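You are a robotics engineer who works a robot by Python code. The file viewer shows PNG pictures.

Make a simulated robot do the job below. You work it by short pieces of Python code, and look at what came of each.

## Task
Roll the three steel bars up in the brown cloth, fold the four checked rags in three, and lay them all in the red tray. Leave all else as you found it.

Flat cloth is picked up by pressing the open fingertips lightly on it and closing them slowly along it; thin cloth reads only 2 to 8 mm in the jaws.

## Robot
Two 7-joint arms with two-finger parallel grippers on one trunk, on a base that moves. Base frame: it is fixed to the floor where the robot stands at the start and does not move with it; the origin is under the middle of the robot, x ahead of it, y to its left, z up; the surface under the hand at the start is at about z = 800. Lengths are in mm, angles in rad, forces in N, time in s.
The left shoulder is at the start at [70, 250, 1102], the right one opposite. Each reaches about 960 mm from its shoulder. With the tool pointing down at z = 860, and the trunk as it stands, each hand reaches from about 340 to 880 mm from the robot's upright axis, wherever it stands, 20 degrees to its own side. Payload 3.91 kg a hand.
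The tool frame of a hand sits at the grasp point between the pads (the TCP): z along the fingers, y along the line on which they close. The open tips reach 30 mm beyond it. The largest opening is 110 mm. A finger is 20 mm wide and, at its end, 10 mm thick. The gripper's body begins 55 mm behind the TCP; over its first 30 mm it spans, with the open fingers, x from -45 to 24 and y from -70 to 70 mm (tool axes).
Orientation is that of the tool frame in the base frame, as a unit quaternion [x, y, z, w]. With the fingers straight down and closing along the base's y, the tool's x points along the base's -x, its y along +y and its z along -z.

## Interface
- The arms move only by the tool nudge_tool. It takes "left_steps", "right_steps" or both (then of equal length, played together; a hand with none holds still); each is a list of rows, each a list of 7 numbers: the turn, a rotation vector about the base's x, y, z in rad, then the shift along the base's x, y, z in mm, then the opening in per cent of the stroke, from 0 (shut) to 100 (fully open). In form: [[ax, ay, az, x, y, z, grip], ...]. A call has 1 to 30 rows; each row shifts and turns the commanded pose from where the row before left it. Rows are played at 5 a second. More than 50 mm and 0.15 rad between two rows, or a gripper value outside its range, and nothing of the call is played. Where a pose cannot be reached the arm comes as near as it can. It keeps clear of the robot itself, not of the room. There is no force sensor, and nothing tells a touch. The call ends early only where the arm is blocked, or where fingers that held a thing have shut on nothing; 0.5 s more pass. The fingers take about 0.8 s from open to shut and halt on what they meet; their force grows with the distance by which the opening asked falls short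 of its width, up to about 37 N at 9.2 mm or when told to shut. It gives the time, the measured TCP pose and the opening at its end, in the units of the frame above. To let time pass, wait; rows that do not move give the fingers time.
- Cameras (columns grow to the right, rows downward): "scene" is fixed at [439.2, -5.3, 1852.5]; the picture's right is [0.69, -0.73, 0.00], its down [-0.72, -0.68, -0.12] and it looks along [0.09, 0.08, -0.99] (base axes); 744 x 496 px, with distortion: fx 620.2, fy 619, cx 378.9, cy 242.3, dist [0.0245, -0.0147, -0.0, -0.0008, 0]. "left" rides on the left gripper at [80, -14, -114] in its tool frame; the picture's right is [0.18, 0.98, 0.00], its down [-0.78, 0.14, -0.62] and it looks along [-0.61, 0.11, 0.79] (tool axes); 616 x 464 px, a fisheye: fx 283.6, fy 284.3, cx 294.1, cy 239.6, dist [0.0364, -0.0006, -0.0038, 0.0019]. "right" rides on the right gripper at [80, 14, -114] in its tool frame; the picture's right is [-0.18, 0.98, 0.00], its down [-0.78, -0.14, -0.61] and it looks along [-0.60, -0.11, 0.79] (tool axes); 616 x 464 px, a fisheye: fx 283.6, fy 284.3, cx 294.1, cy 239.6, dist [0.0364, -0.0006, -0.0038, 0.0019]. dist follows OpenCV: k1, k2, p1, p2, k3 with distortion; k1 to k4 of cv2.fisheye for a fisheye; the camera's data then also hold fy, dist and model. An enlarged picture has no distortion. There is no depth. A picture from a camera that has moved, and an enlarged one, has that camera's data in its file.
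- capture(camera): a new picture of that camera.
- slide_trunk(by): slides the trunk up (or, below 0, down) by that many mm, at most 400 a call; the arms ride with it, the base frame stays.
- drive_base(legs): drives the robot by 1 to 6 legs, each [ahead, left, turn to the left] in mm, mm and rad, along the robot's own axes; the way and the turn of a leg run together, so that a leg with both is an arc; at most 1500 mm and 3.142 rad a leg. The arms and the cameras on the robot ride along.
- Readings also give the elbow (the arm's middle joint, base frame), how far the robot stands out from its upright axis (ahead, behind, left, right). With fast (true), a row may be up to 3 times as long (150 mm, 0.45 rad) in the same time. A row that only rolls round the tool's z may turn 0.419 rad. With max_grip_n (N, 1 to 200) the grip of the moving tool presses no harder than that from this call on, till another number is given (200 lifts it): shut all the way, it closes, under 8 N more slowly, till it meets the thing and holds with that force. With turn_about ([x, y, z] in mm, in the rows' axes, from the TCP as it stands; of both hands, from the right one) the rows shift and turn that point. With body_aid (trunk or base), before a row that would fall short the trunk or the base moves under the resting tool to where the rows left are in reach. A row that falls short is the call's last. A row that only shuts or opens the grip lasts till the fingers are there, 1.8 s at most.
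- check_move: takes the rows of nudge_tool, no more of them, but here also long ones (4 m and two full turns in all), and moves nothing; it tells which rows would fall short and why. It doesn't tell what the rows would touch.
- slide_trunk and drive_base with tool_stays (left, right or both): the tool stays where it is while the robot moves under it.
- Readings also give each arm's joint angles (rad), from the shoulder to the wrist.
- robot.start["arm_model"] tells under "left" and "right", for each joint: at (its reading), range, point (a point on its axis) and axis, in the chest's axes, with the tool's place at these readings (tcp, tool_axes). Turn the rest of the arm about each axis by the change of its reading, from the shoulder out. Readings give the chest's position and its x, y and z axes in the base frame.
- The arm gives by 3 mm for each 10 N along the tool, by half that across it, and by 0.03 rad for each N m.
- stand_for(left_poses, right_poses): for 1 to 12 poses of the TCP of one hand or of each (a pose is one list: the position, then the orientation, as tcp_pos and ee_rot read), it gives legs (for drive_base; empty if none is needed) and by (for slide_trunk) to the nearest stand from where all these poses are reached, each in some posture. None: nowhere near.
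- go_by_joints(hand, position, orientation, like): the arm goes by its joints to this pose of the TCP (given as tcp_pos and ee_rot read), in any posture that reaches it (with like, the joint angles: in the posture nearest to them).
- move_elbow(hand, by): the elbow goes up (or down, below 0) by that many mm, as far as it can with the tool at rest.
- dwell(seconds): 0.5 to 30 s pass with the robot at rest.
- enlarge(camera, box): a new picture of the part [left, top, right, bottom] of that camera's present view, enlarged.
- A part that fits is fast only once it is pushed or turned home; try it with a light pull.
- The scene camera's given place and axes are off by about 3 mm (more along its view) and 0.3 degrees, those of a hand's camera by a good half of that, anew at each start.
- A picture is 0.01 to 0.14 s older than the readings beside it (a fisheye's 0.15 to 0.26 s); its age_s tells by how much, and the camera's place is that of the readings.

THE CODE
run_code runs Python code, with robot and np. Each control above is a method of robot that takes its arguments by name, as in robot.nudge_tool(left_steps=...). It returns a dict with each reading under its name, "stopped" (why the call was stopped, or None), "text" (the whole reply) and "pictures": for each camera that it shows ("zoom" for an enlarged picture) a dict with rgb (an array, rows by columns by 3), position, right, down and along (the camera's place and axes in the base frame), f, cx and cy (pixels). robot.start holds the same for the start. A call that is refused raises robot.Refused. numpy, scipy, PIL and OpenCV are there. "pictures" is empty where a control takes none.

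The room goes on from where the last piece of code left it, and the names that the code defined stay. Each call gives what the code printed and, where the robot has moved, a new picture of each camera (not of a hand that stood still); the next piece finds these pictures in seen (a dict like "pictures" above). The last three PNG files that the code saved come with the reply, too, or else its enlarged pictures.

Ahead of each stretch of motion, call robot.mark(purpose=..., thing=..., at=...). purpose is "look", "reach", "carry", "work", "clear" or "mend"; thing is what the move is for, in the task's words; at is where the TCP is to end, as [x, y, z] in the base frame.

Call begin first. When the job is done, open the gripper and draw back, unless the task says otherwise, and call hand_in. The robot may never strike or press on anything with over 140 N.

Request:
begin()

```text
The code runs in /workdir/runs/start0.
clock: 0.0
left_tcp_pos: [516.0, 444.2, 1017.6]
left_ee_rot: [-0.003, 1.0, 0.001, -0.003]
left_finger_gap: 110.1
left_joint angles: [2.009, 1.271, -1.808, 1.855, 1.744, -1.714, 0.586]
left_elbow: [196.0, 625.9, 1155.0]
right_tcp_pos: [448.0, -458.5, 1039.4]
right_ee_rot: [0.0, 1.0, 0.002, -0.003]
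right_finger_gap: 110.1
right_joint angles: [1.569, -0.4, 1.206, 2.004, 1.408, 1.906, 1.511]
right_elbow: [445.9, -111.0, 1108.0]
trunk travel left (down, up): [-537.0, 403.0]
robot x, y, heading: [2.6, -0.6, 0.001]
stands out: [570.0, 290.0, 700.0, 530.0]
chest position: [3.8, 1.7, 1101.3]
chest axes: [[1.0, 0.0, -0.0035], [0.0, 1.0, -0.0013], [0.0035, 0.0013, 1.0]]
at 0 s; pictures: scene, right, left
```

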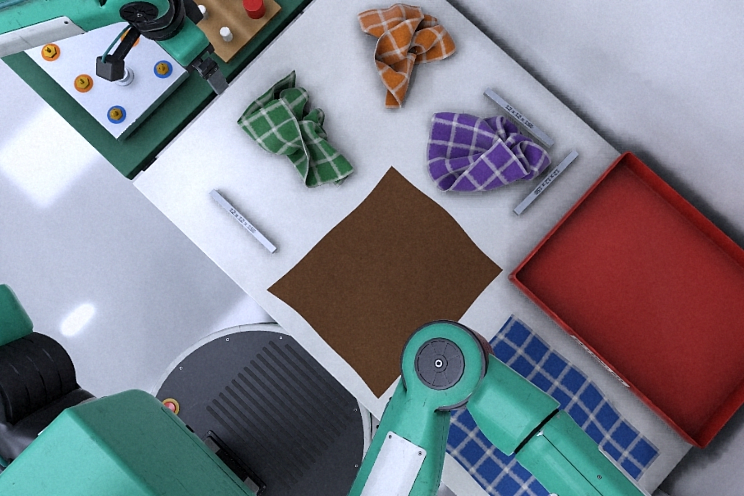

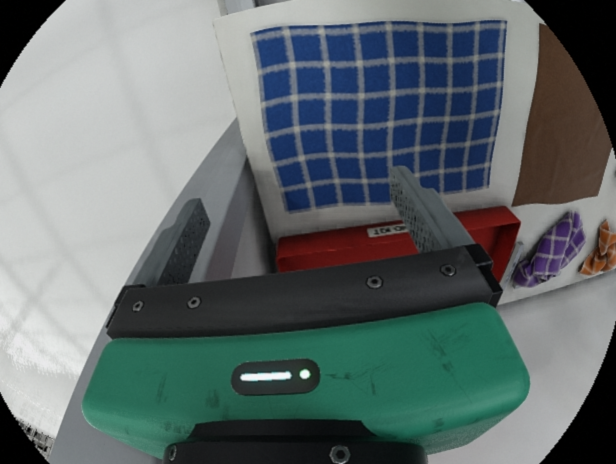

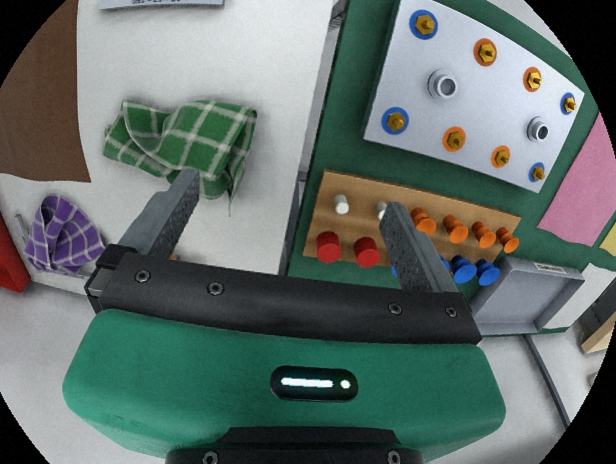

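```python
import numpy as np, cv2, json
from PIL import Image, ImageDraw
from scipy.spatial.transform import Rotation as R
print(robot.start.keys())
for k,v in robot.start.items():
    if k!='pictures' and k!='text': print(k, v)
for k,p in robot.start['pictures'].items():
    print(k, {a:(b if a!='rgb' else b.shape) for a,b in p.items()})
```

```text
dict_keys(['stopped', 'text', 'clock', 'left_tcp_pos', 'left_ee_rot', 'left_finger_gap', 'left_joint angles', 'left_elbow', 'right_tcp_pos', 'right_ee_rot', 'right_finger_gap', 'right_joint angles', 'right_elbow', 'trunk travel left (down, up)', 'robot x, y, heading', 'stands out', 'chest position', 'chest axes', 'pictures', 'arm_model'])
stopped None
clock 0.0
left_tcp_pos [516.0, 444.2, 1017.6]
left_ee_rot [-0.003, 1.0, 0.001, -0.003]
left_finger_gap 110.1
left_joint angles [2.009, 1.271, -1.808, 1.855, 1.744, -1.714, 0.586]
left_elbow [196.0, 625.9, 1155.0]
right_tcp_pos [448.0, -458.5, 1039.4]
right_ee_rot [0.0, 1.0, 0.002, -0.003]
right_finger_gap 110.1
right_joint angles [1.569, -0.4, 1.206, 2.004, 1.408, 1.906, 1.511]
right_elbow [445.9, -111.0, 1108.0]
trunk travel left (down, up) [-537.0, 403.0]
robot x, y, heading [2.6, -0.6, 0.001]
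stands out [570.0, 290.0, 700.0, 530.0]
chest position [3.8, 1.7, 1101.3]
chest axes [[1.0, 0.0, -0.0035], [0.0, 1.0, -0.0013], [0.0035, 0.0013, 1.0]]
arm_model {'left': {'at': [2.00922, 1.27112, -1.80851, 1.85494, 1.74323, -1.71322, 0.58591], 'range': [[-1.15192, 2.96706], [-0.40143, 2.56563], [-2.56563, 2.56563], [0.03491, 2.51327], [-2.86234, 2.86234], [-2.00713, 2.00713], [-3.00197, 3.00197]], 'point': [[66.1, 172.9, 0.8], [66.1, 248.5, 0.9], [98.1, 363.2, 16.2], [191.6, 624.9, 55.6], [300.0, 577.3, 75.8], [508.2, 440.5, 111.2], [508.3, 440.8, 56.2]], 'axis': [[0.0, -1.0, -0.0013], [-0.4278, -0.0012, 0.9039], [-0.2669, -0.9553, -0.1276], [0.2124, 0.0708, -0.9746], [-0.8275, 0.5435, -0.1409], [-0.5485, -0.8362, -0.0043], [-0.0014, -0.0042, 1.0]], 'slides': [False, False, False, False, False, False, False], 'tcp': [508.5, 441.3, -78.8], 'tool_axes': [[-1.0, -0.0054, -0.0015], [-0.0054, 1.0, 0.0042], [0.0014, 0.0042, -1.0]]}, 'right': {'at': [1.56888, -0.40038, 1.2055, 2.00329, 1.409, 1.90607, 1.5118], 'range': [[-1.15192, 2.96706], [-0.40143, 2.56563], [-2.56563, 2.56563], [0.03491, 2.51327], [-2.86234, 2.86234], [-2.00713, 2.00713], [-3.00197, 3.00197]], 'point': [[66.1, -175.9, 0.3], [66.1, -251.5, 0.2], [176.6, -204.7, 0.5], [441.7, -112.8, 8.2], [454.9, -224.8, 49.4], [440.7, -462.5, 130.7], [440.7, -462.1, 75.7]], 'axis': [[0.0, -1.0, -0.0013], [0.0017, 0.0013, -1.0], [0.9209, 0.3897, 0.002], [0.1408, -0.3277, -0.9342], [-0.0561, -0.9448, 0.3229], [0.9982, -0.0596, -0.001], [-0.0006, 0.0065, -1.0]], 'slides': [False, False, False, False, False, False, False], 'tcp': [440.6, -461.2, -59.3], 'tool_axes': [[-1.0, 0.0006, 0.0006], [0.0006, 1.0, 0.0065], [-0.0006, 0.0065, -1.0]]}}
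scene {'position': array([ 439.2,   -5.3, 1852.5]), 'right': array([ 0.6852, -0.7284,  0.    ]), 'down': array([-0.723 , -0.68  , -0.1219]), 'along': array([ 0.0888,  0.0836, -0.9925]), 'f': 620.2, 'cx': 378.9, 'cy': 242.3, 'fy': 619.0, 'dist': array([ 0.0245, -0.0147, -0.    , -0.0008,  0.    ]), 'model': 'radial', 'age_s': 0.092, 'rgb': (496, 744, 3)}
right {'position': array([ 369.1, -445. , 1153.9]), 'right': array([0.1798, 0.9837, 0.0025]), 'down': array([ 0.7798, -0.1441,  0.6093]), 'along': array([ 0.5998, -0.1076, -0.7929]), 'f': 283.6, 'cx': 294.1, 'cy': 239.6, 'fy': 284.3, 'dist': array([ 0.0364, -0.0006, -0.0038,  0.0019]), 'model': 'fisheye', 'age_s': 0.183, 'rgb': (464, 616, 3)}
left {'position': array([ 435.8,  429.5, 1131.1]), 'right': array([-0.1825,  0.9832,  0.0026]), 'down': array([0.7781, 0.1429, 0.6116]), 'along': array([ 0.601 ,  0.1136, -0.7912]), 'f': 283.6, 'cx': 294.1, 'cy': 239.6, 'fy': 284.3, 'dist': array([ 0.0364, -0.0006, -0.0038,  0.0019]), 'model': 'fisheye', 'age_s': 0.185, 'rgb': (464, 616, 3)}
at 0 s; pictures: none, as the robot has not moved
```

```python
def project(p, P):
    P=np.asarray(P,float); sh=P.shape[:-1]
    d=P.reshape(-1,3)-np.asarray(p['position'])
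    x=d@np.asarray(p['right']); y=d@np.asarray(p['down']); z=d@np.asarray(p['along'])
    fx=p['f']; fy=p.get('fy',fx); k=p.get('dist',None); m=p.get('model',None)
    if m=='fisheye':
        r=np.hypot(x,y)+1e-9; th=np.arctan2(r,z)
        td=th*(1+k[0]*th**2+k[1]*th**4+k[2]*th**6+k[3]*th**8)
        u=fx*td*x/r+p['cx']; v=fy*td*y/r+p['cy']
        bad=th>1.45
    else:
        bad=z<=1
        z=np.where(bad,1,z)
        a=x/z;b=y/z
        if k is not None and m is not None:
            r2=a*a+b*b; s=1+k[0]*r2+k[1]*r2**2+k[4]*r2**3
            bad=bad|(r2>1.5)
            a,b=a*s+2*k[2]*a*b+k[3]*(r2+2*a*a), b*s+k[2]*(r2+2*b*b)+2*k[3]*a*b
        u=fx*a+p['cx']; v=fy*b+p['cy']
    u=np.where(bad,-1000,u); v=np.where(bad,-1000,v)
    return np.stack([u,v],-1).reshape(sh+(2,))
def ray(p,u,v):
    fx=p['f']; fy=p.get('fy',fx); k=p.get('dist',None); m=p.get('model',None)
    a=(u-p['cx'])/fx; b=(v-p['cy'])/fy
    if m=='fisheye':
        td=np.hypot(a,b)+1e-12; th=td
        for _ in range(20): th=td/(1+k[0]*th**2+k[1]*th**4+k[2]*th**6+k[3]*th**8)
        d=np.array([np.sin(th)*a/td,np.sin(th)*b/td,np.cos(th)])
    else:
        if k is not None and m is not None:
            K=np.array([[fx,0,p['cx']],[0,fy,p['cy']],[0,0,1]])
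            a,b=cv2.undistortPoints(np.array([[[u,v]]],float),K,np.asarray(k,float))[0,0]
        d=np.array([a,b,1.0])
    d=d[0]*np.asarray(p['right'])+d[1]*np.asarray(p['down'])+d[2]*np.asarray(p['along'])
    return d/np.linalg.norm(d)
def unproj(p,u,v,z=800):
    d=ray(p,u,v); o=np.asarray(p['position']); return o+d*(z-o[2])/d[2]
def triang(obs):
    A=np.zeros((3,3)); b=np.zeros(3)
    for p,u,v in obs:
        d=ray(p,u,v); M=np.eye(3)-np.outer(d,d); A+=M; b+=M@np.asarray(p['position'])
    X=np.linalg.solve(A,b)
    return X,[np.round(project(p,X)-[u,v],1) for p,u,v in obs]
def topview(p,x0,x1,y0,y1,s=1.0,z=800,grid=50,name=None,marks=None):
    # image: up = +x, left = +y ; s px per mm
    H=int((x1-x0)*s); W=int((y1-y0)*s)
    xs=x1-(np.arange(H)+.5)/s; ys=y1-(np.arange(W)+.5)/s
    X,Y=np.meshgrid(xs,ys,indexing='ij')
    uv=project(p,np.stack([X,Y,np.full_like(X,z)],-1)).astype(np.float32)
    im=cv2.remap(np.ascontiguousarray(p['rgb']),uv[...,0],uv[...,1],cv2.INTER_CUBIC)
    if name is None: return im
    I=Image.fromarray(im); D=ImageDraw.Draw(I,'RGBA')
    if grid:
        for x in range(int(np.ceil(x0/grid)*grid),int(x1)+1,grid):
            r=(x1-x)*s; D.line([(0,r),(W,r)],fill=(0,255,255,70)); D.text((2,r-11),str(x),fill=(255,255,0,255),stroke_width=1,stroke_fill=(0,0,0,255))
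        for y in range(int(np.ceil(y0/grid)*grid),int(y1)+1,grid):
            c=(y1-y)*s; D.line([(c,0),(c,H)],fill=(0,255,255,70)); D.text((c+2,2),str(y),fill=(255,255,0,255),stroke_width=1,stroke_fill=(0,0,0,255))
    for m in (marks or []):
        c=(y1-m[1])*s; r=(x1-m[0])*s; D.ellipse([c-3,r-3,c+3,r+3],outline=(255,0,255,255))
    I.save(name); return im
P0=robot.start['pictures']
topview(P0['scene'],200,1000,-600,550,1.1,name='top.png')
topview(P0['right'],200,900,-600,150,1.3,name='topr.png')
topview(P0['left'],200,900,-100,650,1.3,name='topl.png')
```

```text
at 0 s; pictures: top.png, topr.png, topl.png
```

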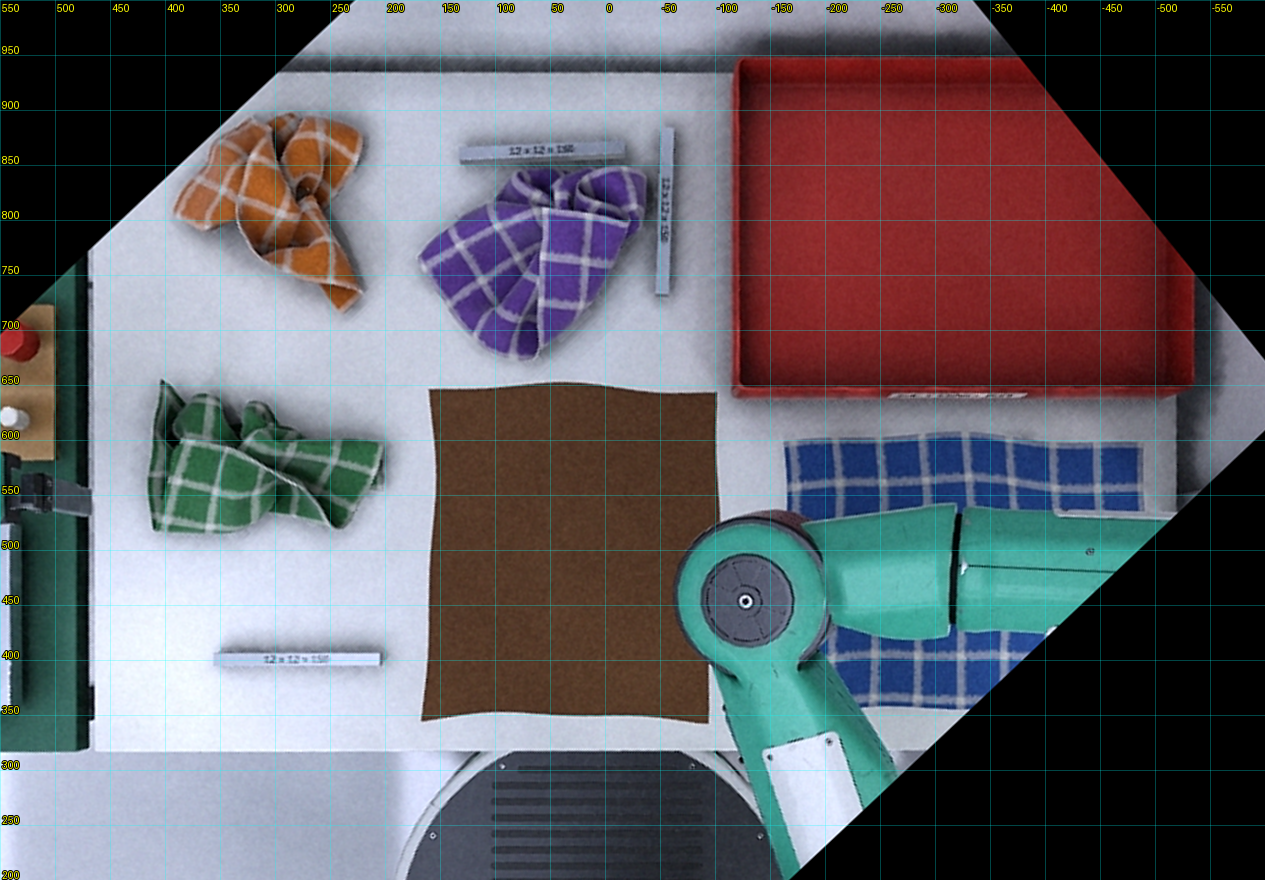

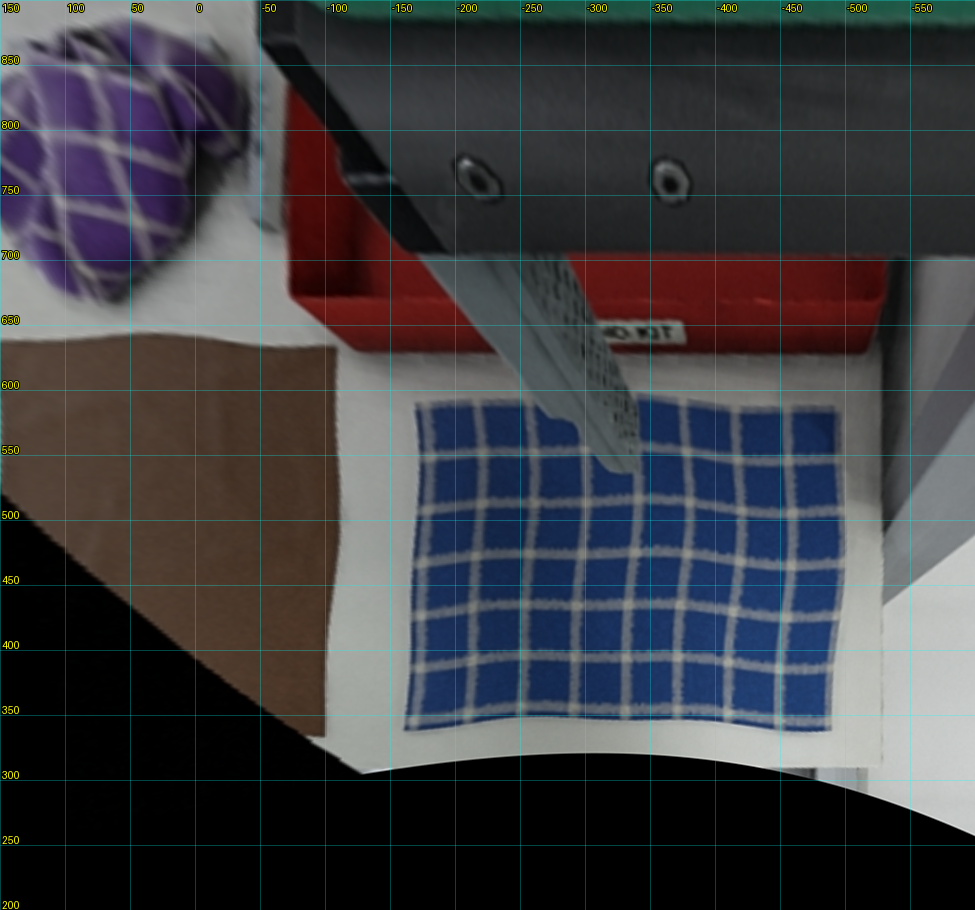

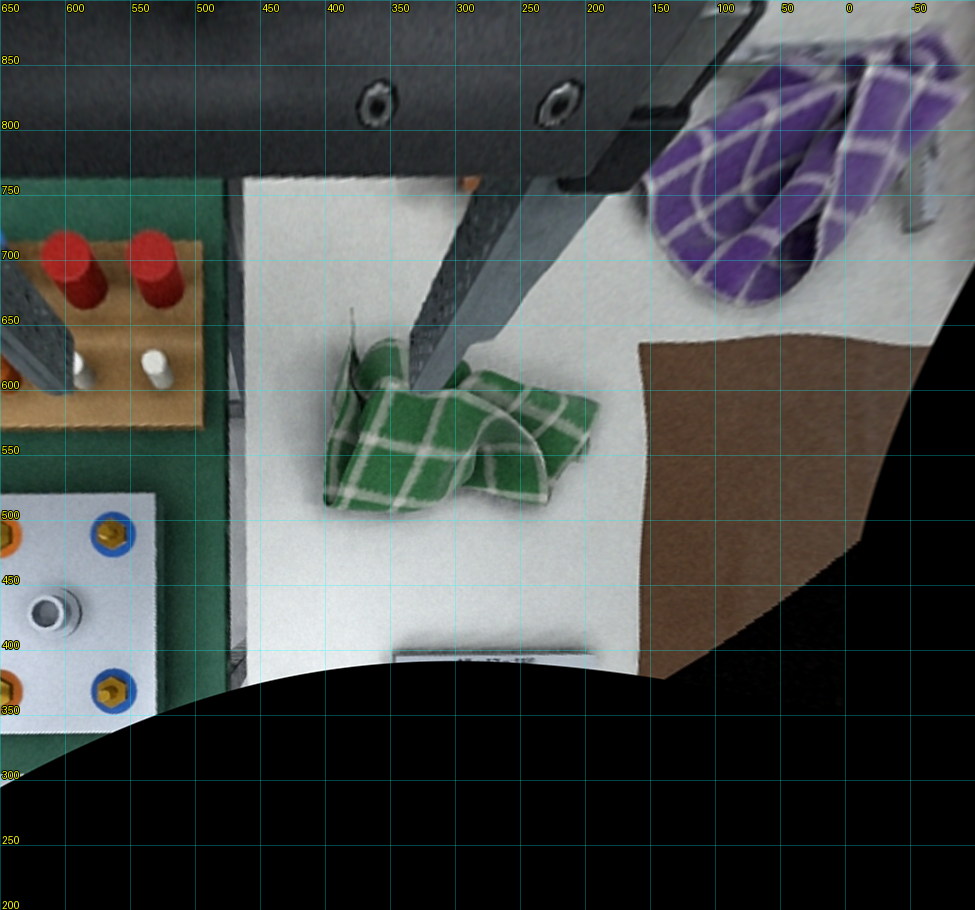

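```python
Z={}
for n,b in dict(green=[220,55,370,205],orange=[335,0,475,125],purple=[410,80,590,225]).items():
    r=robot.enlarge(camera='scene',box=b); Z[n]=r['pictures']['zoom']; print(Z[n]['rgb'].shape, {a:b for a,b in Z[n].items() if a!='rgb'})
```

```text
(500, 744, 3) {'position': array([ 439.2,   -5.3, 1852.5]), 'right': array([ 0.6852, -0.7284,  0.    ]), 'down': array([-0.723 , -0.68  , -0.1219]), 'along': array([ 0.0888,  0.0836, -0.9925]), 'f': 2069.0, 'cx': 651.1, 'cy': 624.5, 'age_s': 0.092}
(500, 744, 3) {'position': array([ 439.2,   -5.3, 1852.5]), 'right': array([ 0.6852, -0.7284,  0.    ]), 'down': array([-0.723 , -0.68  , -0.1219]), 'along': array([ 0.0888,  0.0836, -0.9925]), 'f': 2490.6, 'cx': 267.1, 'cy': 971.5, 'age_s': 0.092}
(500, 744, 3) {'position': array([ 439.2,   -5.3, 1852.5]), 'right': array([ 0.6852, -0.7284,  0.    ]), 'down': array([-0.723 , -0.68  , -0.1219]), 'along': array([ 0.0888,  0.0836, -0.9925]), 'f': 2139.1, 'cx': -45.2, 'cy': 559.7, 'age_s': 0.092}
at 0 s; pictures: 002_zoom.png, 003_zoom.png, 004_zoom.png
```

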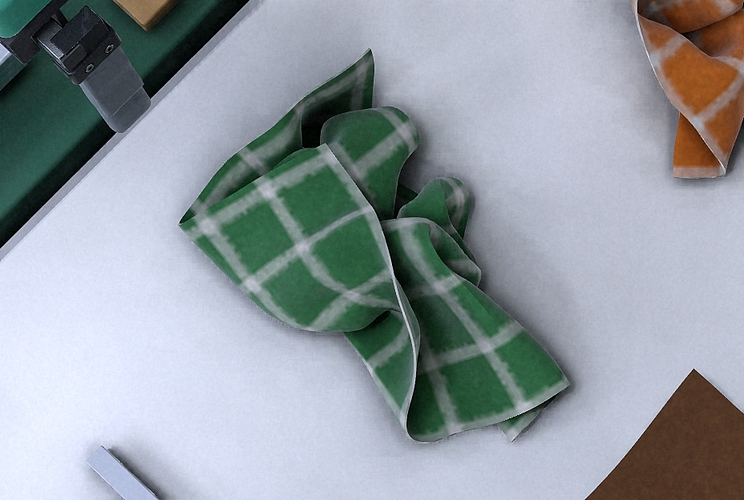

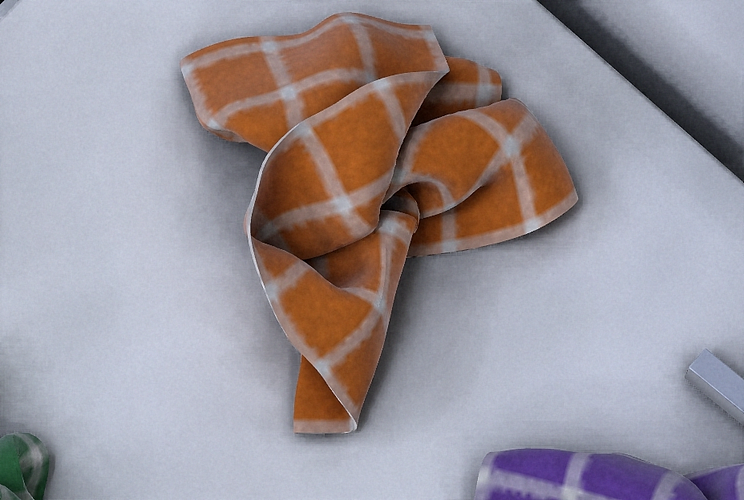

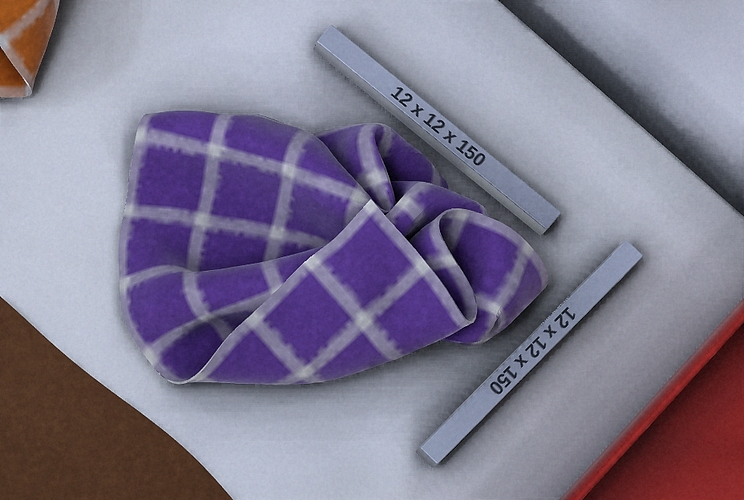

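```python
def zoom(cam,box,name=None):
    r=robot.enlarge(camera=cam,box=[int(b) for b in box]); p=r['pictures']['zoom']
    if name: Image.fromarray(p['rgb']).save(name)
    return p
Z['tray']=zoom('scene',[480,130,744,470],'a.png')
Z['r1']=zoom('right',[400,0,616,300],'b.png')
Z['l1']=zoom('left',[0,60,280,300],'c.png')
```

```text
at 0 s; pictures: a.png, b.png, c.png
```

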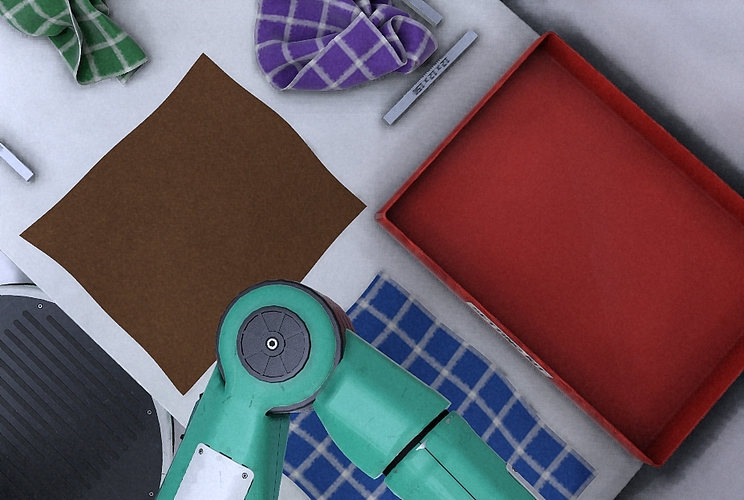

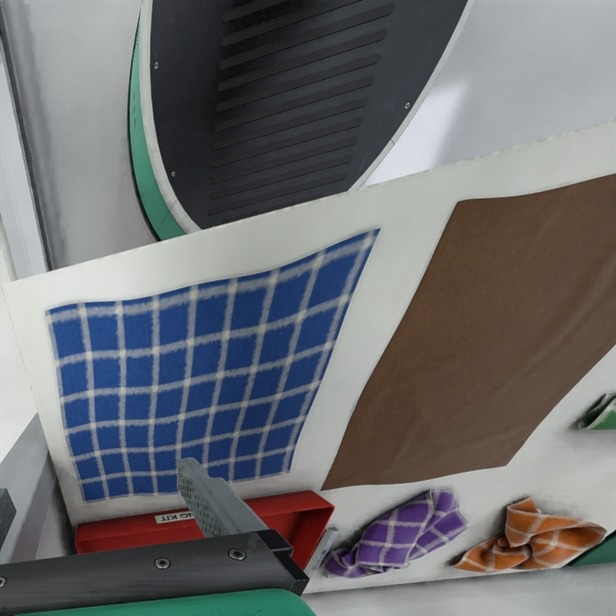

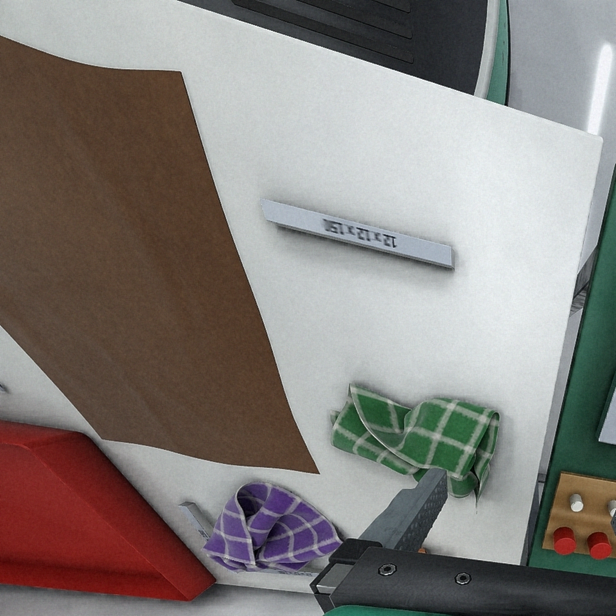

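```python
S,Rr,Ll=Z['tray'],Z['r1'],Z['l1']
pts={'brown FL':[(S,203.5,52.5),(Rr,507,465.5),(Ll,319.5,473.5)],
'brown FR':[(S,367,206),(Rr,321,490),(Ll,103,439)],
'brown NR':[(S,184,395),(Rr,457,201)],
'brown NL':[(S,19,235),(Ll,181.5,71)],
'blue FL':[(S,382,270),(Rr,292,472)],
'blue FR':[(S,597,469),(Rr,82,503)],
'tray NL':[(S,376,216),(Rr,335,507)],
'bar1 R':[(S,29,173),(Ll,262,209)]}
for k,o in pts.items():
    X,e=triang(o); print(k,X.round(1),e,[unproj(*a,801).round(1)[:2] for a in o])
print('tray rim', [unproj(S,u,v,840).round() for u,v in [(376,216),(551,31),(655,467)]])
def qdown(yaw=0,pitch=0,roll=0):
    # yaw about base z, then pitch (>0: fingers point forward), roll (>0: fingers point to +y)
    return (R.from_rotvec([roll,0,0])*R.from_rotvec([0,-pitch,0])*R.from_rotvec([0,0,yaw])*R.from_quat([0,1,0,0])).as_quat()
for h,pos,yaw in [('left',[860,57,828],-np.pi/2),('left',[860,57,828],np.pi/2),('right',[808,-55,828],0),('right',[860,57,828],np.pi/2)]:
    r=robot.stand_for(**{h+'_poses':[list(pos)+list(qdown(yaw))]}); print(h,pos,yaw,r['text'])
```

```text
brown FL [641.1 158.7 799.3] [array([-3.2,  3.4]), array([-2. ,  0.9]), array([0.9, 3.1])] [array([646.4, 158.6]), array([638.5, 157.6]), array([635.3, 160.5])]
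brown FR [ 639.5 -103.2  796.5] [array([-2.6,  3. ]), array([-0.5,  1.6]), array([2.6, 1.8])] [array([ 643.3, -102.6]), array([ 633.1, -107.8]), array([634.7, -97.3])]
brown NR [337.6 -95.5 794.9] [array([-3.2,  3.5]), array([-4.5,  8.9])] [array([343.4, -94.8]), array([ 333., -101.])]
brown NL [340.4 167.1 803.3] [array([-3.2,  2. ]), array([ 3.3, 11.5])] [array([344.4, 166.4]), array([335.5, 165.8])]
blue FL [ 597.1 -162.7  796.9] [array([-3.6,  1.2]), array([-1.7,  2.6])] [array([ 600.4, -164.1]), array([ 590.2, -164.7])]
blue FR [ 606.1 -502.1  767.6] [array([1.5, 0.3]), array([ 0.6, -0.6])] [array([ 600.1, -485.4]), array([ 586.7, -498.4])]
tray NL [ 635.8 -114.5  842.4] [array([ 1.9, -0.6]), array([ 1. , -1.2])] [array([ 641.8, -117.9]), array([673.7, -71.2])]
bar1 R [399.  205.1 819.9] [array([-3.6,  2.9]), array([ 2.6, 10.1])] [array([403.5, 208.3]), array([391.2, 191.8])]
tray rim [array([ 634., -114.,  840.]), array([ 928., -118.,  840.]), array([ 638., -512.,  840.])]
left [860, 57, 828] -1.5707963267948966 legs: [[225.0, 0.0, 0.0]]
by: 0.0
left [860, 57, 828] 1.5707963267948966 legs: [[225.0, 0.0, 0.0]]
by: 0.0
right [808, -55, 828] 0 legs: [[150.0, 75.0, 0.0]]
by: 0.0
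right [860, 57, 828] 1.5707963267948966 legs: [[225.0, 75.0, 0.0]]
by: 0.0
at 0 s; pictures: scene
```

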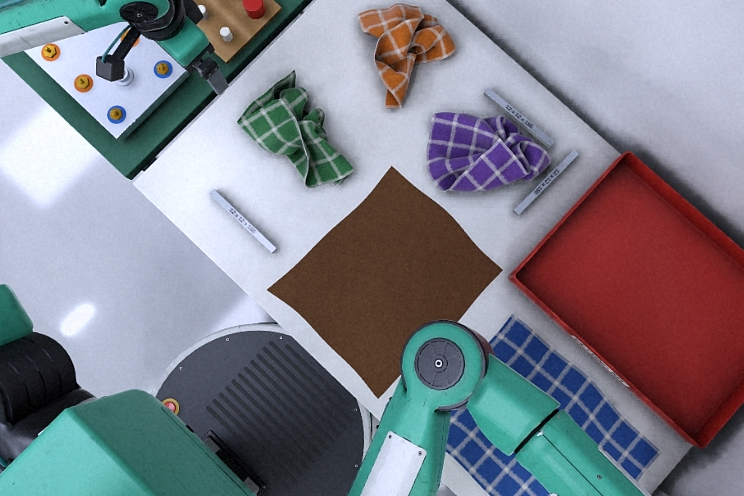

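```python
Z['r2']=zoom('right',[100,0,420,200],'a.png')
Z['l2']=zoom('left',[150,0,480,200],'b.png')
Z['s2']=zoom('scene',[0,170,420,496],'c.png')
AM=robot.start['arm_model']
def fk(h,q,chest=None):
    m=AM[h]; T=np.eye(4); pts=[]
    for i in range(7):
        a=np.array(m['axis'][i]); a=a/np.linalg.norm(a); p=np.array(m['point'][i])
        pts.append(T[:3,:3]@p+T[:3,3])
        Rm=R.from_rotvec(a*(q[i]-m['at'][i])).as_matrix()
        Ti=np.eye(4); Ti[:3,:3]=Rm; Ti[:3,3]=p-Rm@p; T=T@Ti
    tcp=T[:3,:3]@np.array(m['tcp'])+T[:3,3]; Rt=T[:3,:3]@np.array(m['tool_axes']).T
    if chest is not None:
        c,A=chest; tcp=c+A@tcp; Rt=A@Rt; pts=[c+A@p for p in pts]
    return tcp,Rt,np.array(pts)
def chest_of(r): return np.array(r['chest position']),np.array(r['chest axes']).T
for h in ['left','right']:
    t,Rt,pts=fk(h,robot.start[h+'_joint angles'],chest_of(robot.start)); print(t.round(1),pts.round())
    q=np.array(AM[h]['at']); q[3]=0.035; t,Rt,pts=fk(h,q); print(np.linalg.norm(pts[5]-pts[1]))
    for e in [0.1,0.2,0.3,0.5,2.3,2.5]:
        q[3]=e; t,Rt,pts=fk(h,q); print(e,np.linalg.norm(pts[5]-pts[1]).round())
```

```text
[ 511.9  442.8 1020.2] [[  70.  175. 1102.]
 [  70.  250. 1102.]
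 [ 102.  365. 1117.]
 [ 196.  627. 1155.]
 [ 304.  579. 1175.]
 [ 512.  442. 1210.]
 [ 512.  442. 1155.]]
770.650233732198
0.1 771.0
0.2 770.0
0.3 767.0
0.5 756.0
2.3 352.0
2.5 282.0
[ 443.7 -459.7 1040.9] [[  70. -174. 1102.]
 [  70. -250. 1102.]
 [ 180. -203. 1101.]
 [ 446. -111. 1108.]
 [ 459. -223. 1149.]
 [ 445. -461. 1231.]
 [ 444. -460. 1176.]]
770.5519391286907
0.1 771.0
0.2 770.0
0.3 767.0
0.5 756.0
2.3 352.0
2.5 282.0
at 0 s; pictures: a.png, b.png, c.png
```

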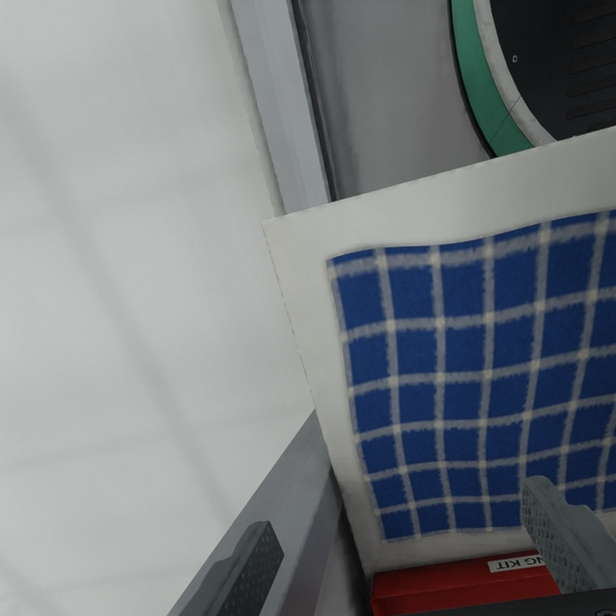

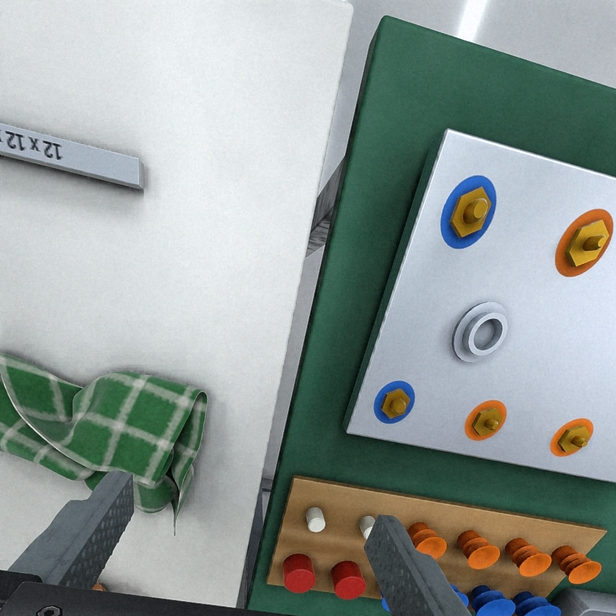

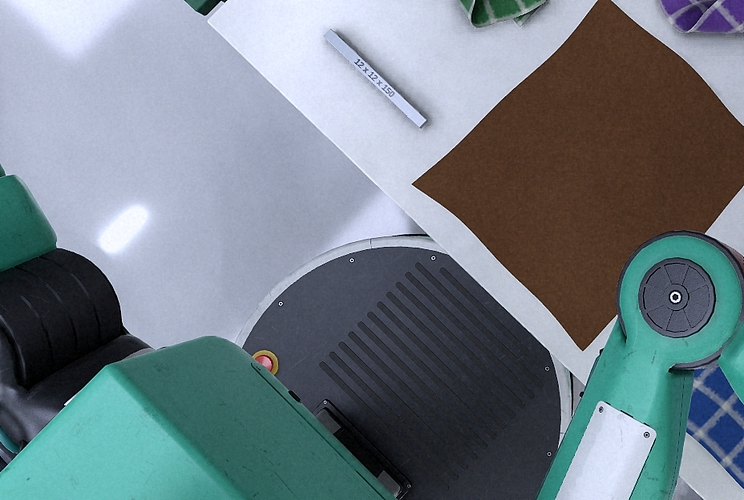

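```python
p=Z['r2']
for uv in [(285,215),(232,0),(330,203),(292,0),(316,408),(168,615),(330,470),(300,560),(215,0),(275,218)]:
    print(uv,ray(p,*uv).round(3),[unproj(p,*uv,z).round() for z in (0,100,800)])
Z['r3']=zoom('right',[0,60,260,400],'a.png')
Z['r4']=zoom('right',[0,300,160,464],'b.png')
Z['s3']=zoom('scene',[620,380,744,496],'c.png')
print(Z['r3']['along'],Z['r3']['right'],Z['r3']['f'])
```

```text
(285, 215) [-0.162 -0.179 -0.97 ] [array([ 177., -658.,    0.]), array([ 193., -639.,  100.]), array([ 310., -510.,  800.])]
(232, 0) [-0.375 -0.164 -0.913] [array([-105., -652.,    0.]), array([ -64., -634.,  100.]), array([ 224., -509.,  800.])]
(330, 203) [-0.164 -0.09  -0.982] [array([ 177., -551.,    0.]), array([ 193., -542.,  100.]), array([ 310., -478.,  800.])]
(292, 0) [-0.365 -0.08  -0.927] [array([ -85., -545.,    0.]), array([ -46., -536.,  100.]), array([ 230., -476.,  800.])]
(316, 408) [ 0.178 -0.224 -0.958] [array([ 583., -714.,    0.]), array([ 564., -691.,  100.]), array([ 435., -528.,  800.])]
(168, 615) [ 0.484 -0.623 -0.614] [array([ 1279., -1616.,     0.]), array([ 1201., -1515.,   100.]), array([ 648., -804.,  800.])]
(330, 470) [ 0.322 -0.225 -0.919] [array([ 774., -727.,    0.]), array([ 739., -703.,  100.]), array([ 493., -532.,  800.])]
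(300, 560) [ 0.504 -0.344 -0.793] [array([1102., -946.,    0.]), array([1039., -902.,  100.]), array([ 594., -599.,  800.])]
(215, 0) [-0.377 -0.187 -0.907] [array([-110., -682.,    0.]), array([ -69., -662.,  100.]), array([ 222., -518.,  800.])]
(275, 218) [-0.161 -0.198 -0.967] [array([ 177., -682.,    0.]), array([ 194., -661.,  100.]), array([ 310., -518.,  800.])]
[ 0.5998 -0.1076 -0.7929] [0.1798 0.9837 0.0025] 143.6
at 0 s; pictures: a.png, b.png, c.png
```

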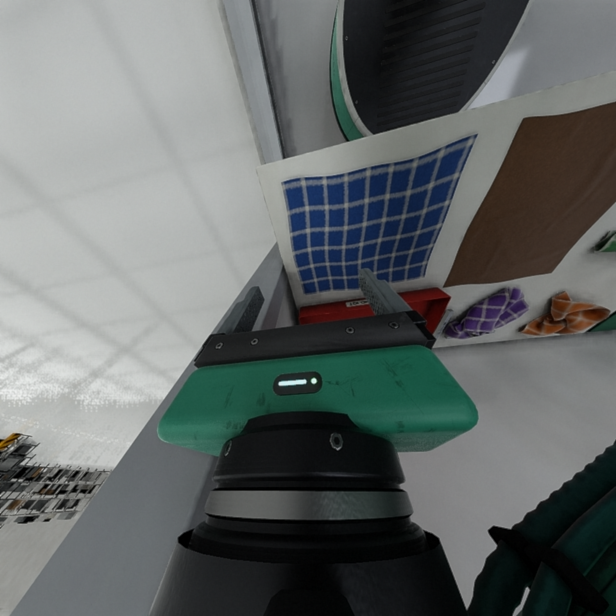

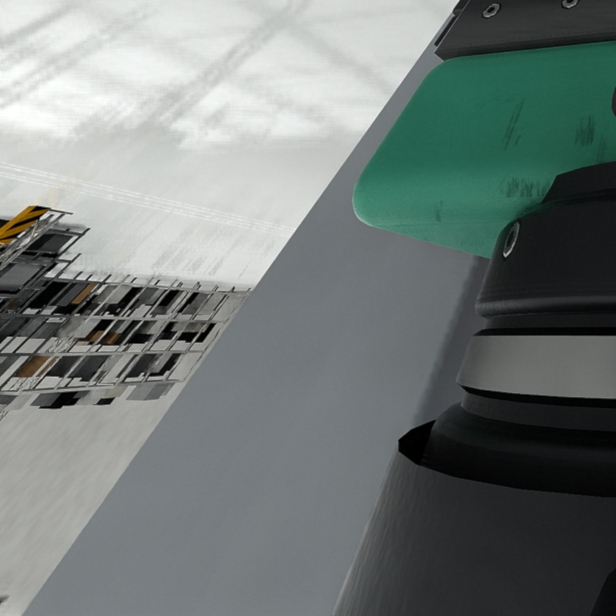

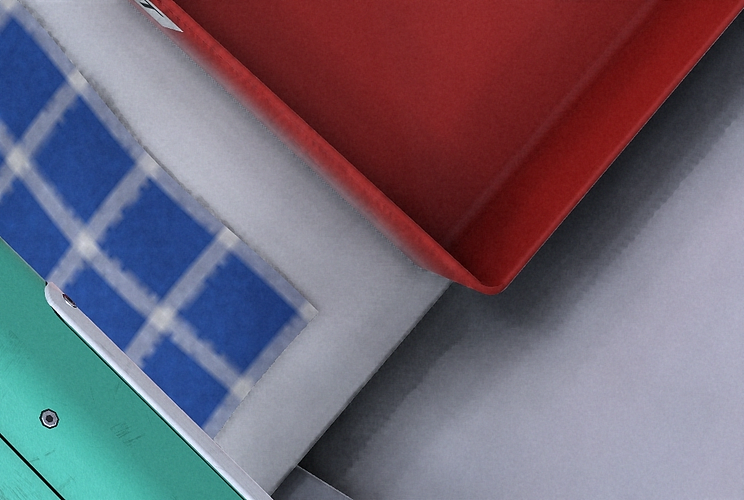

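```python
from scipy.optimize import least_squares
ST=dict(robot.start)
def Rq(q): return R.from_quat(q)
def ori(yaw=0,pitch=0,roll=0):
    return R.from_quat(qdown(np.radians(yaw),np.radians(pitch),np.radians(roll)))
CMD={h:dict(p=np.array(ST[h+'_tcp_pos'],float),r=Rq(ST[h+'_ee_rot']),g=100.) for h in ['left','right']}
def long_rows(h,wps,start=None):
    c=start or CMD[h]; p,r=c['p'],c['r']; rows=[]
    for P,Q in wps:
        P=np.array(P,float); rows.append(list((Q*r.inv()).as_rotvec())+list(P-p)+[c['g']]); p,r=P,Q
    return [[float(x) for x in row] for row in rows]
def chk(h,wps):
    r=robot.check_move(**{h+'_steps':long_rows(h,wps)}); return r
r=chk('left',[([393,278,900],ori(-90)),([393,278,830],ori(-90))]); print(r.keys()); print(r['text'])
for x in [337,300,260,220]:
    print(x,chk('left',[([400,130,900],ori(-90)),([x,130,830],ori(-90))])['text'])
for x in [337,300,260,220]:
    print(x,chk('left',[([400,130,900],ori(90)),([x,130,830],ori(90))])['text'])
```

```text
dict_keys(['stopped', 'text', 'every row is in reach', 'pictures'])
every row is in reach
337 every row is in reach
300 left hand would fall short: row 2 (row 2: joint 4 at its end (1 is at the shoulder); short by 11.0 mm and 0.0 rad; the last pose is in reach with the trunk moved by 50.0 mm; with body_aid the robot looks for a place from which the rows are in reach)
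260 left hand would fall short: row 2 (row 2: joint 4 at its end (1 is at the shoulder); short by 62.0 mm and 0.0 rad; the last pose is in reach with the trunk moved by 100.0 mm; with body_aid the robot looks for a place from which the rows are in reach)
220 left hand would fall short: row 2 (row 2: joint 4 at its end (1 is at the shoulder); short by 105.0 mm and 0.0 rad; the last pose is in reach with the trunk moved by 150.0 mm; with body_aid the robot looks for a place from which the rows are in reach)
337 left hand would fall short: row 2 (row 2: joint 3, 7 at its end (1 is at the shoulder); short by 76.0 mm and 0.0 rad; another posture of the arm reaches the last pose; with body_aid the robot looks for a place from which the rows are in reach)
300 left hand would fall short: row 2 (row 2: joint 3, 7 at its end (1 is at the shoulder); short by 103.0 mm and 0.0 rad; the last pose is in reach with the trunk moved by 50.0 mm; with body_aid the robot looks for a place from which the rows are in reach)
260 left hand would fall short: row 2 (row 2: joint 3, 7 at its end (1 is at the shoulder); short by 137.0 mm and 0.0 rad; the last pose is in reach with the trunk moved by 100.0 mm; with body_aid the robot looks for a place from which the rows are in reach)
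220 left hand would fall short: row 2 (row 2: joint 3, 7 at its end (1 is at the shoulder); short by 170.0 mm and 0.0 rad; the last pose is in reach with the trunk moved by 150.0 mm; with body_aid the robot looks for a place from which the rows are in reach)
at 0 s; pictures: scene
```

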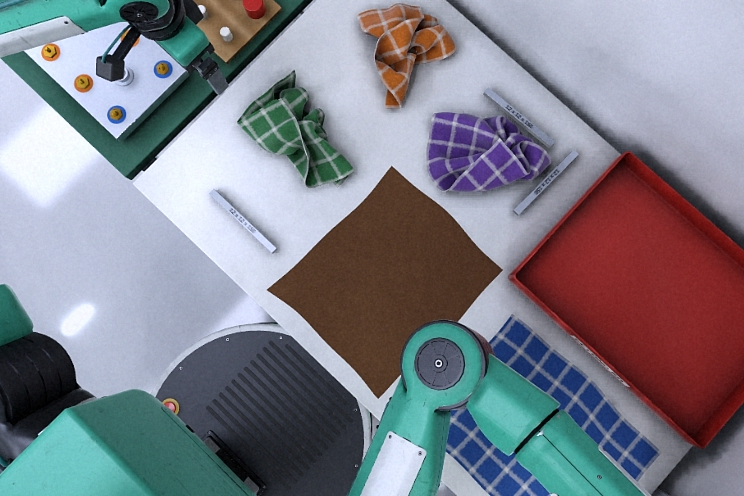

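```python
def ik(h,P,Q,q0,chest,elbow=None,w=0.02):
    lo,hi=np.array(AM[h]['range']).T; Rm=Q.as_matrix(); q0=np.clip(q0,lo+1e-3,hi-1e-3)
    def f(q):
        t,Rt,pts=fk(h,q,chest)
        e=[(t-P),R.from_matrix(Rt@Rm.T).as_rotvec()*300,(q-q0)*0.3]
        if elbow is not None: e.append((pts[3]-elbow)*w)
        return np.concatenate(e)
    s=least_squares(f,q0,bounds=(lo,hi)); t,Rt,pts=fk(h,s.x,chest)
    return s.x,np.linalg.norm(t-P),np.linalg.norm(R.from_matrix(Rt@Rm.T).as_rotvec()),pts[3]
ch=chest_of(ST)
q=np.array(ST['right_joint angles']); 
P=np.array([620,-250,960.])
for el in [(400,-100,1120),(350,-130,1300),(330,-250,1380),(330,-400,1330),(330,-500,1200),(330,-520,1100),(330,-450,950)]:
    q,e,a,E=ik('right',P,ori(45),q,ch,np.array(el)); print(q.round(2),round(e,1),round(a,3),E.round())
# post
def az(p,u,v): d=ray(p,u,v); return d[:2]/np.linalg.norm(d[:2])
for uv in [(300,467),(350,499)]: print('scene',az(Z['s3'],*uv))
for uv in [(292,300),(298,322),(283,270)]: print('right',az(Z['r3'],*uv))
for uv in [(330,470),(345,500),(362,565),(316,408)]: print('right2',az(Z['r2'],*uv))
Z['r5']=zoom('right',[200,110,300,290],'a.png')
```

```text
[ 1.02 -0.4   0.59  1.49  2.25  2.01  1.73] 83.6 0.147 [ 395. -104.  920.]
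[ 1.02 -0.4   0.59  1.49  2.25  2.01  1.73] 83.7 0.147 [ 396. -104.  920.]
[ 1.02 -0.4   0.59  1.49  2.25  2.01  1.73] 83.7 0.147 [ 396. -104.  920.]
[ 1.02 -0.4   0.59  1.49  2.25  2.01  1.73] 83.7 0.147 [ 396. -104.  920.]
[ 1.02 -0.4   0.59  1.49  2.25  2.01  1.73] 83.6 0.147 [ 395. -104.  920.]
[ 1.02 -0.4   0.59  1.49  2.25  2.01  1.73] 83.6 0.147 [ 395. -104.  920.]
[ 1.02 -0.4   0.59  1.49  2.25  2.01  1.73] 83.6 0.147 [ 395. -104.  919.]
scene [ 0.20969324 -0.97776723]
scene [ 0.20880762 -0.97795674]
right [ 0.93263773 -0.36081416]
right [ 0.96187302 -0.27349643]
right [ 0.83497024 -0.5502951 ]
right2 [ 0.82020006 -0.5720768 ]
right2 [ 0.89261882 -0.4508122 ]
right2 [ 0.94829535 -0.31738925]
right2 [ 0.62201756 -0.78300329]
at 0 s; pictures: a.png
```

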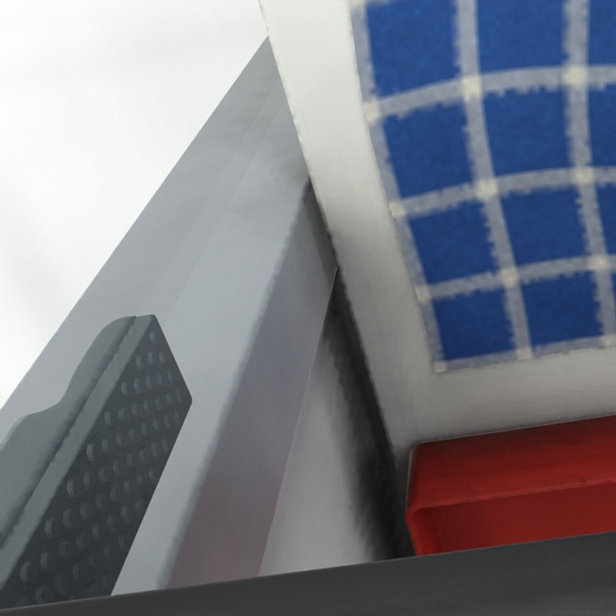

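```python
p=Z['r5']
for uv in [(335,272),(260,575),(308,185),(168,588),(268,38),(5,405)]: print(uv,az(p,*uv))
a=az(p,260,575); b=az(Z['s3'],350,499)
t=np.linalg.solve(np.array([a,-b]).T,np.array([439.2-9,-7.3])-p['position'][:2]); c=p['position'][:2]+a*t[0]; print('far inner corner',c)
a=az(p,168,588); n=p['position'][:2]+a*(c[1]-p['position'][1])/a[1]; print('near inner',n)
a=az(p,5,405); print('near outer',p['position'][:2]+a*(n[0]-p['position'][0])/a[0])
rng=np.random.default_rng(0)
def postures(h,P,Q,chest,n=40):
    lo,hi=np.array(AM[h]['range']).T; out=[]
    for i in range(n):
        q,e,a,E=ik(h,np.array(P,float),Q,rng.uniform(lo,hi),chest)
        if e<1 and a<0.01: out.append((q,E))
    return out
for q,E in sorted(postures('right',[620,-250,960.],ori(45),ch),key=lambda a:a[0][2]): print(q.round(2),E.round())
```

```text
(335, 272) [ 0.88666729 -0.46240796]
(260, 575) [ 0.8859059  -0.46386501]
(308, 185) [ 0.82166267 -0.56997409]
(168, 588) [ 0.82475297 -0.56549318]
(268, 38) [ 0.62025963 -0.78439658]
(5, 405) [ 0.61347939 -0.78971073]
far inner corner [ 543.10884476 -536.11195025]
near inner [ 501.98374612 -536.11195025]
near outer [ 501.98374612 -616.05663361]
[ 2.29  0.5  -2.57  1.65 -0.89  1.05  2.99] [ 348. -432. 1325.]
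[ 2.29  0.5  -2.57  1.65 -0.89  1.05  2.99] [ 348. -432. 1325.]
[ 1.72  0.78 -1.66  1.65  1.68 -1.58  0.08] [ 364. -518. 1145.]
[ 1.56  0.78 -1.43  1.65  1.57 -1.7   0.08] [ 368. -517. 1100.]
[ 1.21  0.67 -0.91  1.65  1.3  -2.01  0.04] [ 377. -485.  999.]
[ 1.21  0.67 -0.91  1.65  1.3  -2.01  0.04] [ 377. -485.  999.]
[ 1.21  0.67 -0.91  1.65  1.3  -2.01  0.04] [ 377. -485.  999.]
[ 1.21  0.67 -0.91  1.65  1.3  -2.01  0.04] [ 377. -485.  999.]
[ 1.21  0.67 -0.91  1.65  1.3  -2.01  0.04] [ 377. -485.  999.]
[-0.92  2.57  0.71  1.65  2.13 -1.13 -0.08] [ 351. -457. 1298.]
[-1.15  2.42  1.09  1.65  1.87 -1.37  0.03] [ 358. -502. 1220.]
at 0 s; pictures: none, as the robot has not moved
```

```python
from scipy.interpolate import PchipInterpolator
LAST=dict(ST)
def upd(r,show=True):
    global LAST
    for k,v in r.items():
        if k not in('pictures','text'): LAST[k]=v
    if show:
        s='t=%s stopped=%s'%(LAST.get('clock'),r.get('stopped'))
        for h in ['left','right']:
            m=np.array(LAST[h+'_tcp_pos']); da=(Rq(LAST[h+'_ee_rot'])*CMD[h]['r'].inv()).magnitude()
            s+='\n %s %s err %s %.3f gap %s elbow %s q %s'%(h[0],m,(m-CMD[h]['p']).round(1),da,LAST[h+'_finger_gap'],np.round(LAST[h+'_elbow']),np.round(LAST[h+'_joint angles'],2))
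        print(s)
def sync(h=None):
    for k in ([h] if h else ['left','right']):
        CMD[k]['p']=np.array(LAST[k+'_tcp_pos'],float); CMD[k]['r']=Rq(LAST[k+'_ee_rot'])
def W(p=None,r=None,g=None,n=None): return dict(p=p,r=r,g=g,n=n)   # g in mm of opening
def plan(paths,v=40,w=0.12):
    # paths: {hand:[W,...]} of equal length; smooth (pchip) through the waypoints
    K={}
    for h,wps in paths.items():
        c=CMD[h]; P=[c['p']];Q=[c['r']];G=[c['g']]
        for a in wps:
            P.append(P[-1] if a['p'] is None else np.array(a['p'],float)); Q.append(Q[-1] if a['r'] is None else a['r']); G.append(G[-1] if a['g'] is None else a['g']/1.1)
        K[h]=(np.array(P),Q,np.array(G,float))
    m=len(next(iter(paths.values()))); ns=[]
    for i in range(m):
        n=1; fixed=[paths[h][i]['n'] for h in paths if paths[h][i]['n']]
        for h,(P,Q,G) in K.items():
            n=max(n,int(np.ceil(np.linalg.norm(P[i+1]-P[i])/v)),int(np.ceil((Q[i+1]*Q[i].inv()).magnitude()/w)))
        ns.append(max(fixed) if fixed else n)
    for it in range(40):
        T=np.concatenate([[0],np.cumsum(ns)]); ts=np.arange(T[-1]+1); out={}; bad=set()
        for h,(P,Q,G) in K.items():
            pp=PchipInterpolator(T,P)(ts) if m>1 else P[0]+np.outer(ts/T[-1],P[1]-P[0])
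            gg=np.interp(ts,T,G); qq=[]
            for t in ts:
                i=min(np.searchsorted(T,t,side='right')-1,m-1); s=(t-T[i])/ns[i]
                qq.append(R.from_rotvec((Q[i+1]*Q[i].inv()).as_rotvec()*s)*Q[i])
            rows=[]
            for t in ts[1:]:
                d=pp[t]-pp[t-1]; a=(qq[t]*qq[t-1].inv()).as_rotvec()
                if np.linalg.norm(d)>49.5 or np.linalg.norm(a)>0.148: bad.add(min(np.searchsorted(T,t-1,side='right')-1,m-1))
                rows.append([float(x) for x in list(a)+list(d)+[np.clip(gg[t],0,100)]])
            out[h]=(rows,pp,qq,gg)
        if not bad: return out
        for i in bad: ns[i]+=1
    raise RuntimeError('plan')
def go(left=None,right=None,v=40,w=0.12,dry=False,**kw):
    paths={h:p for h,p in (('left',left),('right',right)) if p}
    out=plan(paths,v,w); N=len(next(iter(out.values()))[0])
    c=robot.check_move(**{h+'_steps':o[0][:30] for h,o in out.items()})
    if dry or 'every row is in reach' not in c['text']:
        print('rows',N,'check:',c['text'])
        if dry: return out
        raise RuntimeError('not in reach')
    for s in range(0,N,30):
        e=min(N,s+30)
        r=robot.nudge_tool(**{h+'_steps':o[0][s:e] for h,o in out.items()},**kw)
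        for h,o in out.items(): CMD[h].update(p=o[1][e].copy(),r=o[2][e],g=float(o[3][e]))
        upd(r,e==N or bool(r['stopped']))
        if r['stopped']: print(r['text']); raise RuntimeError('stopped')
    return r
SC=np.array([-9.,-1.5,0])   # scene camera minus hand cameras
def sc(p,u,v,z): return unproj(p,u,v,z)+SC
p=Z['purple']
b2=[sc(p,u,v,812) for u,v in [(333,26),(318,43),(562,212),(548,230)]]; b3=[sc(p,u,v,812) for u,v in [(627,240),(644,255),(420,451),(436,465)]]
for b in (b2,b3): print(np.round(b,1),np.mean(b,0).round(1))
p=Z['s2']; b1=[sc(p,u,v,812) for u,v in [(324,37),(333,30),(418,125),(427,117)]]; print(np.round(b1,1),np.mean(b1,0))
for tgt,o in [([600,-300,1040],ori(0,30)),([650,-250,1040],ori(0,45)),([680,-200,1040],ori(0,60))]:
    print(tgt,chk('right',[(tgt,o)])['text'])
```

```text
[[852.3 127.8 812. ]
 [840.5 127.4 812. ]
 [859.  -20.3 812. ]
 [847.2 -21.3 812. ]] [849.8  53.4 812. ]
[[870.4 -53.4 812. ]
 [870.4 -64.7 812. ]
 [719.8 -49.3 812. ]
 [720.  -59.7 812. ]] [795.2 -56.8 812. ]
[[386.  347.8 812. ]
 [398.5 346.1 812. ]
 [387.4 202.9 812. ]
 [400.5 201.9 812. ]] [393.09235715 274.66854892 812.        ]
[600, -300, 1040] right hand would fall short: row 1 (row 1: joint 2, 6 at its end (1 is at the shoulder); short by 194.0 mm and 0.454 rad; another posture of the arm reaches the last pose; with body_aid the robot looks for a place from which the rows are in reach)
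[650, -250, 1040] right hand would fall short: row 1 (row 1: joint 2, 6 at its end (1 is at the shoulder); short by 264.0 mm and 0.716 rad; another posture of the arm reaches the last pose; with body_aid the robot looks for a place from which the rows are in reach)
[680, -200, 1040] right hand would fall short: row 1 (row 1: joint 2, 6 at its end (1 is at the shoulder); short by 322.0 mm and 0.977 rad; another posture of the arm reaches the last pose; with body_aid the robot looks for a place from which the rows are in reach)
at 0 s; pictures: scene
```

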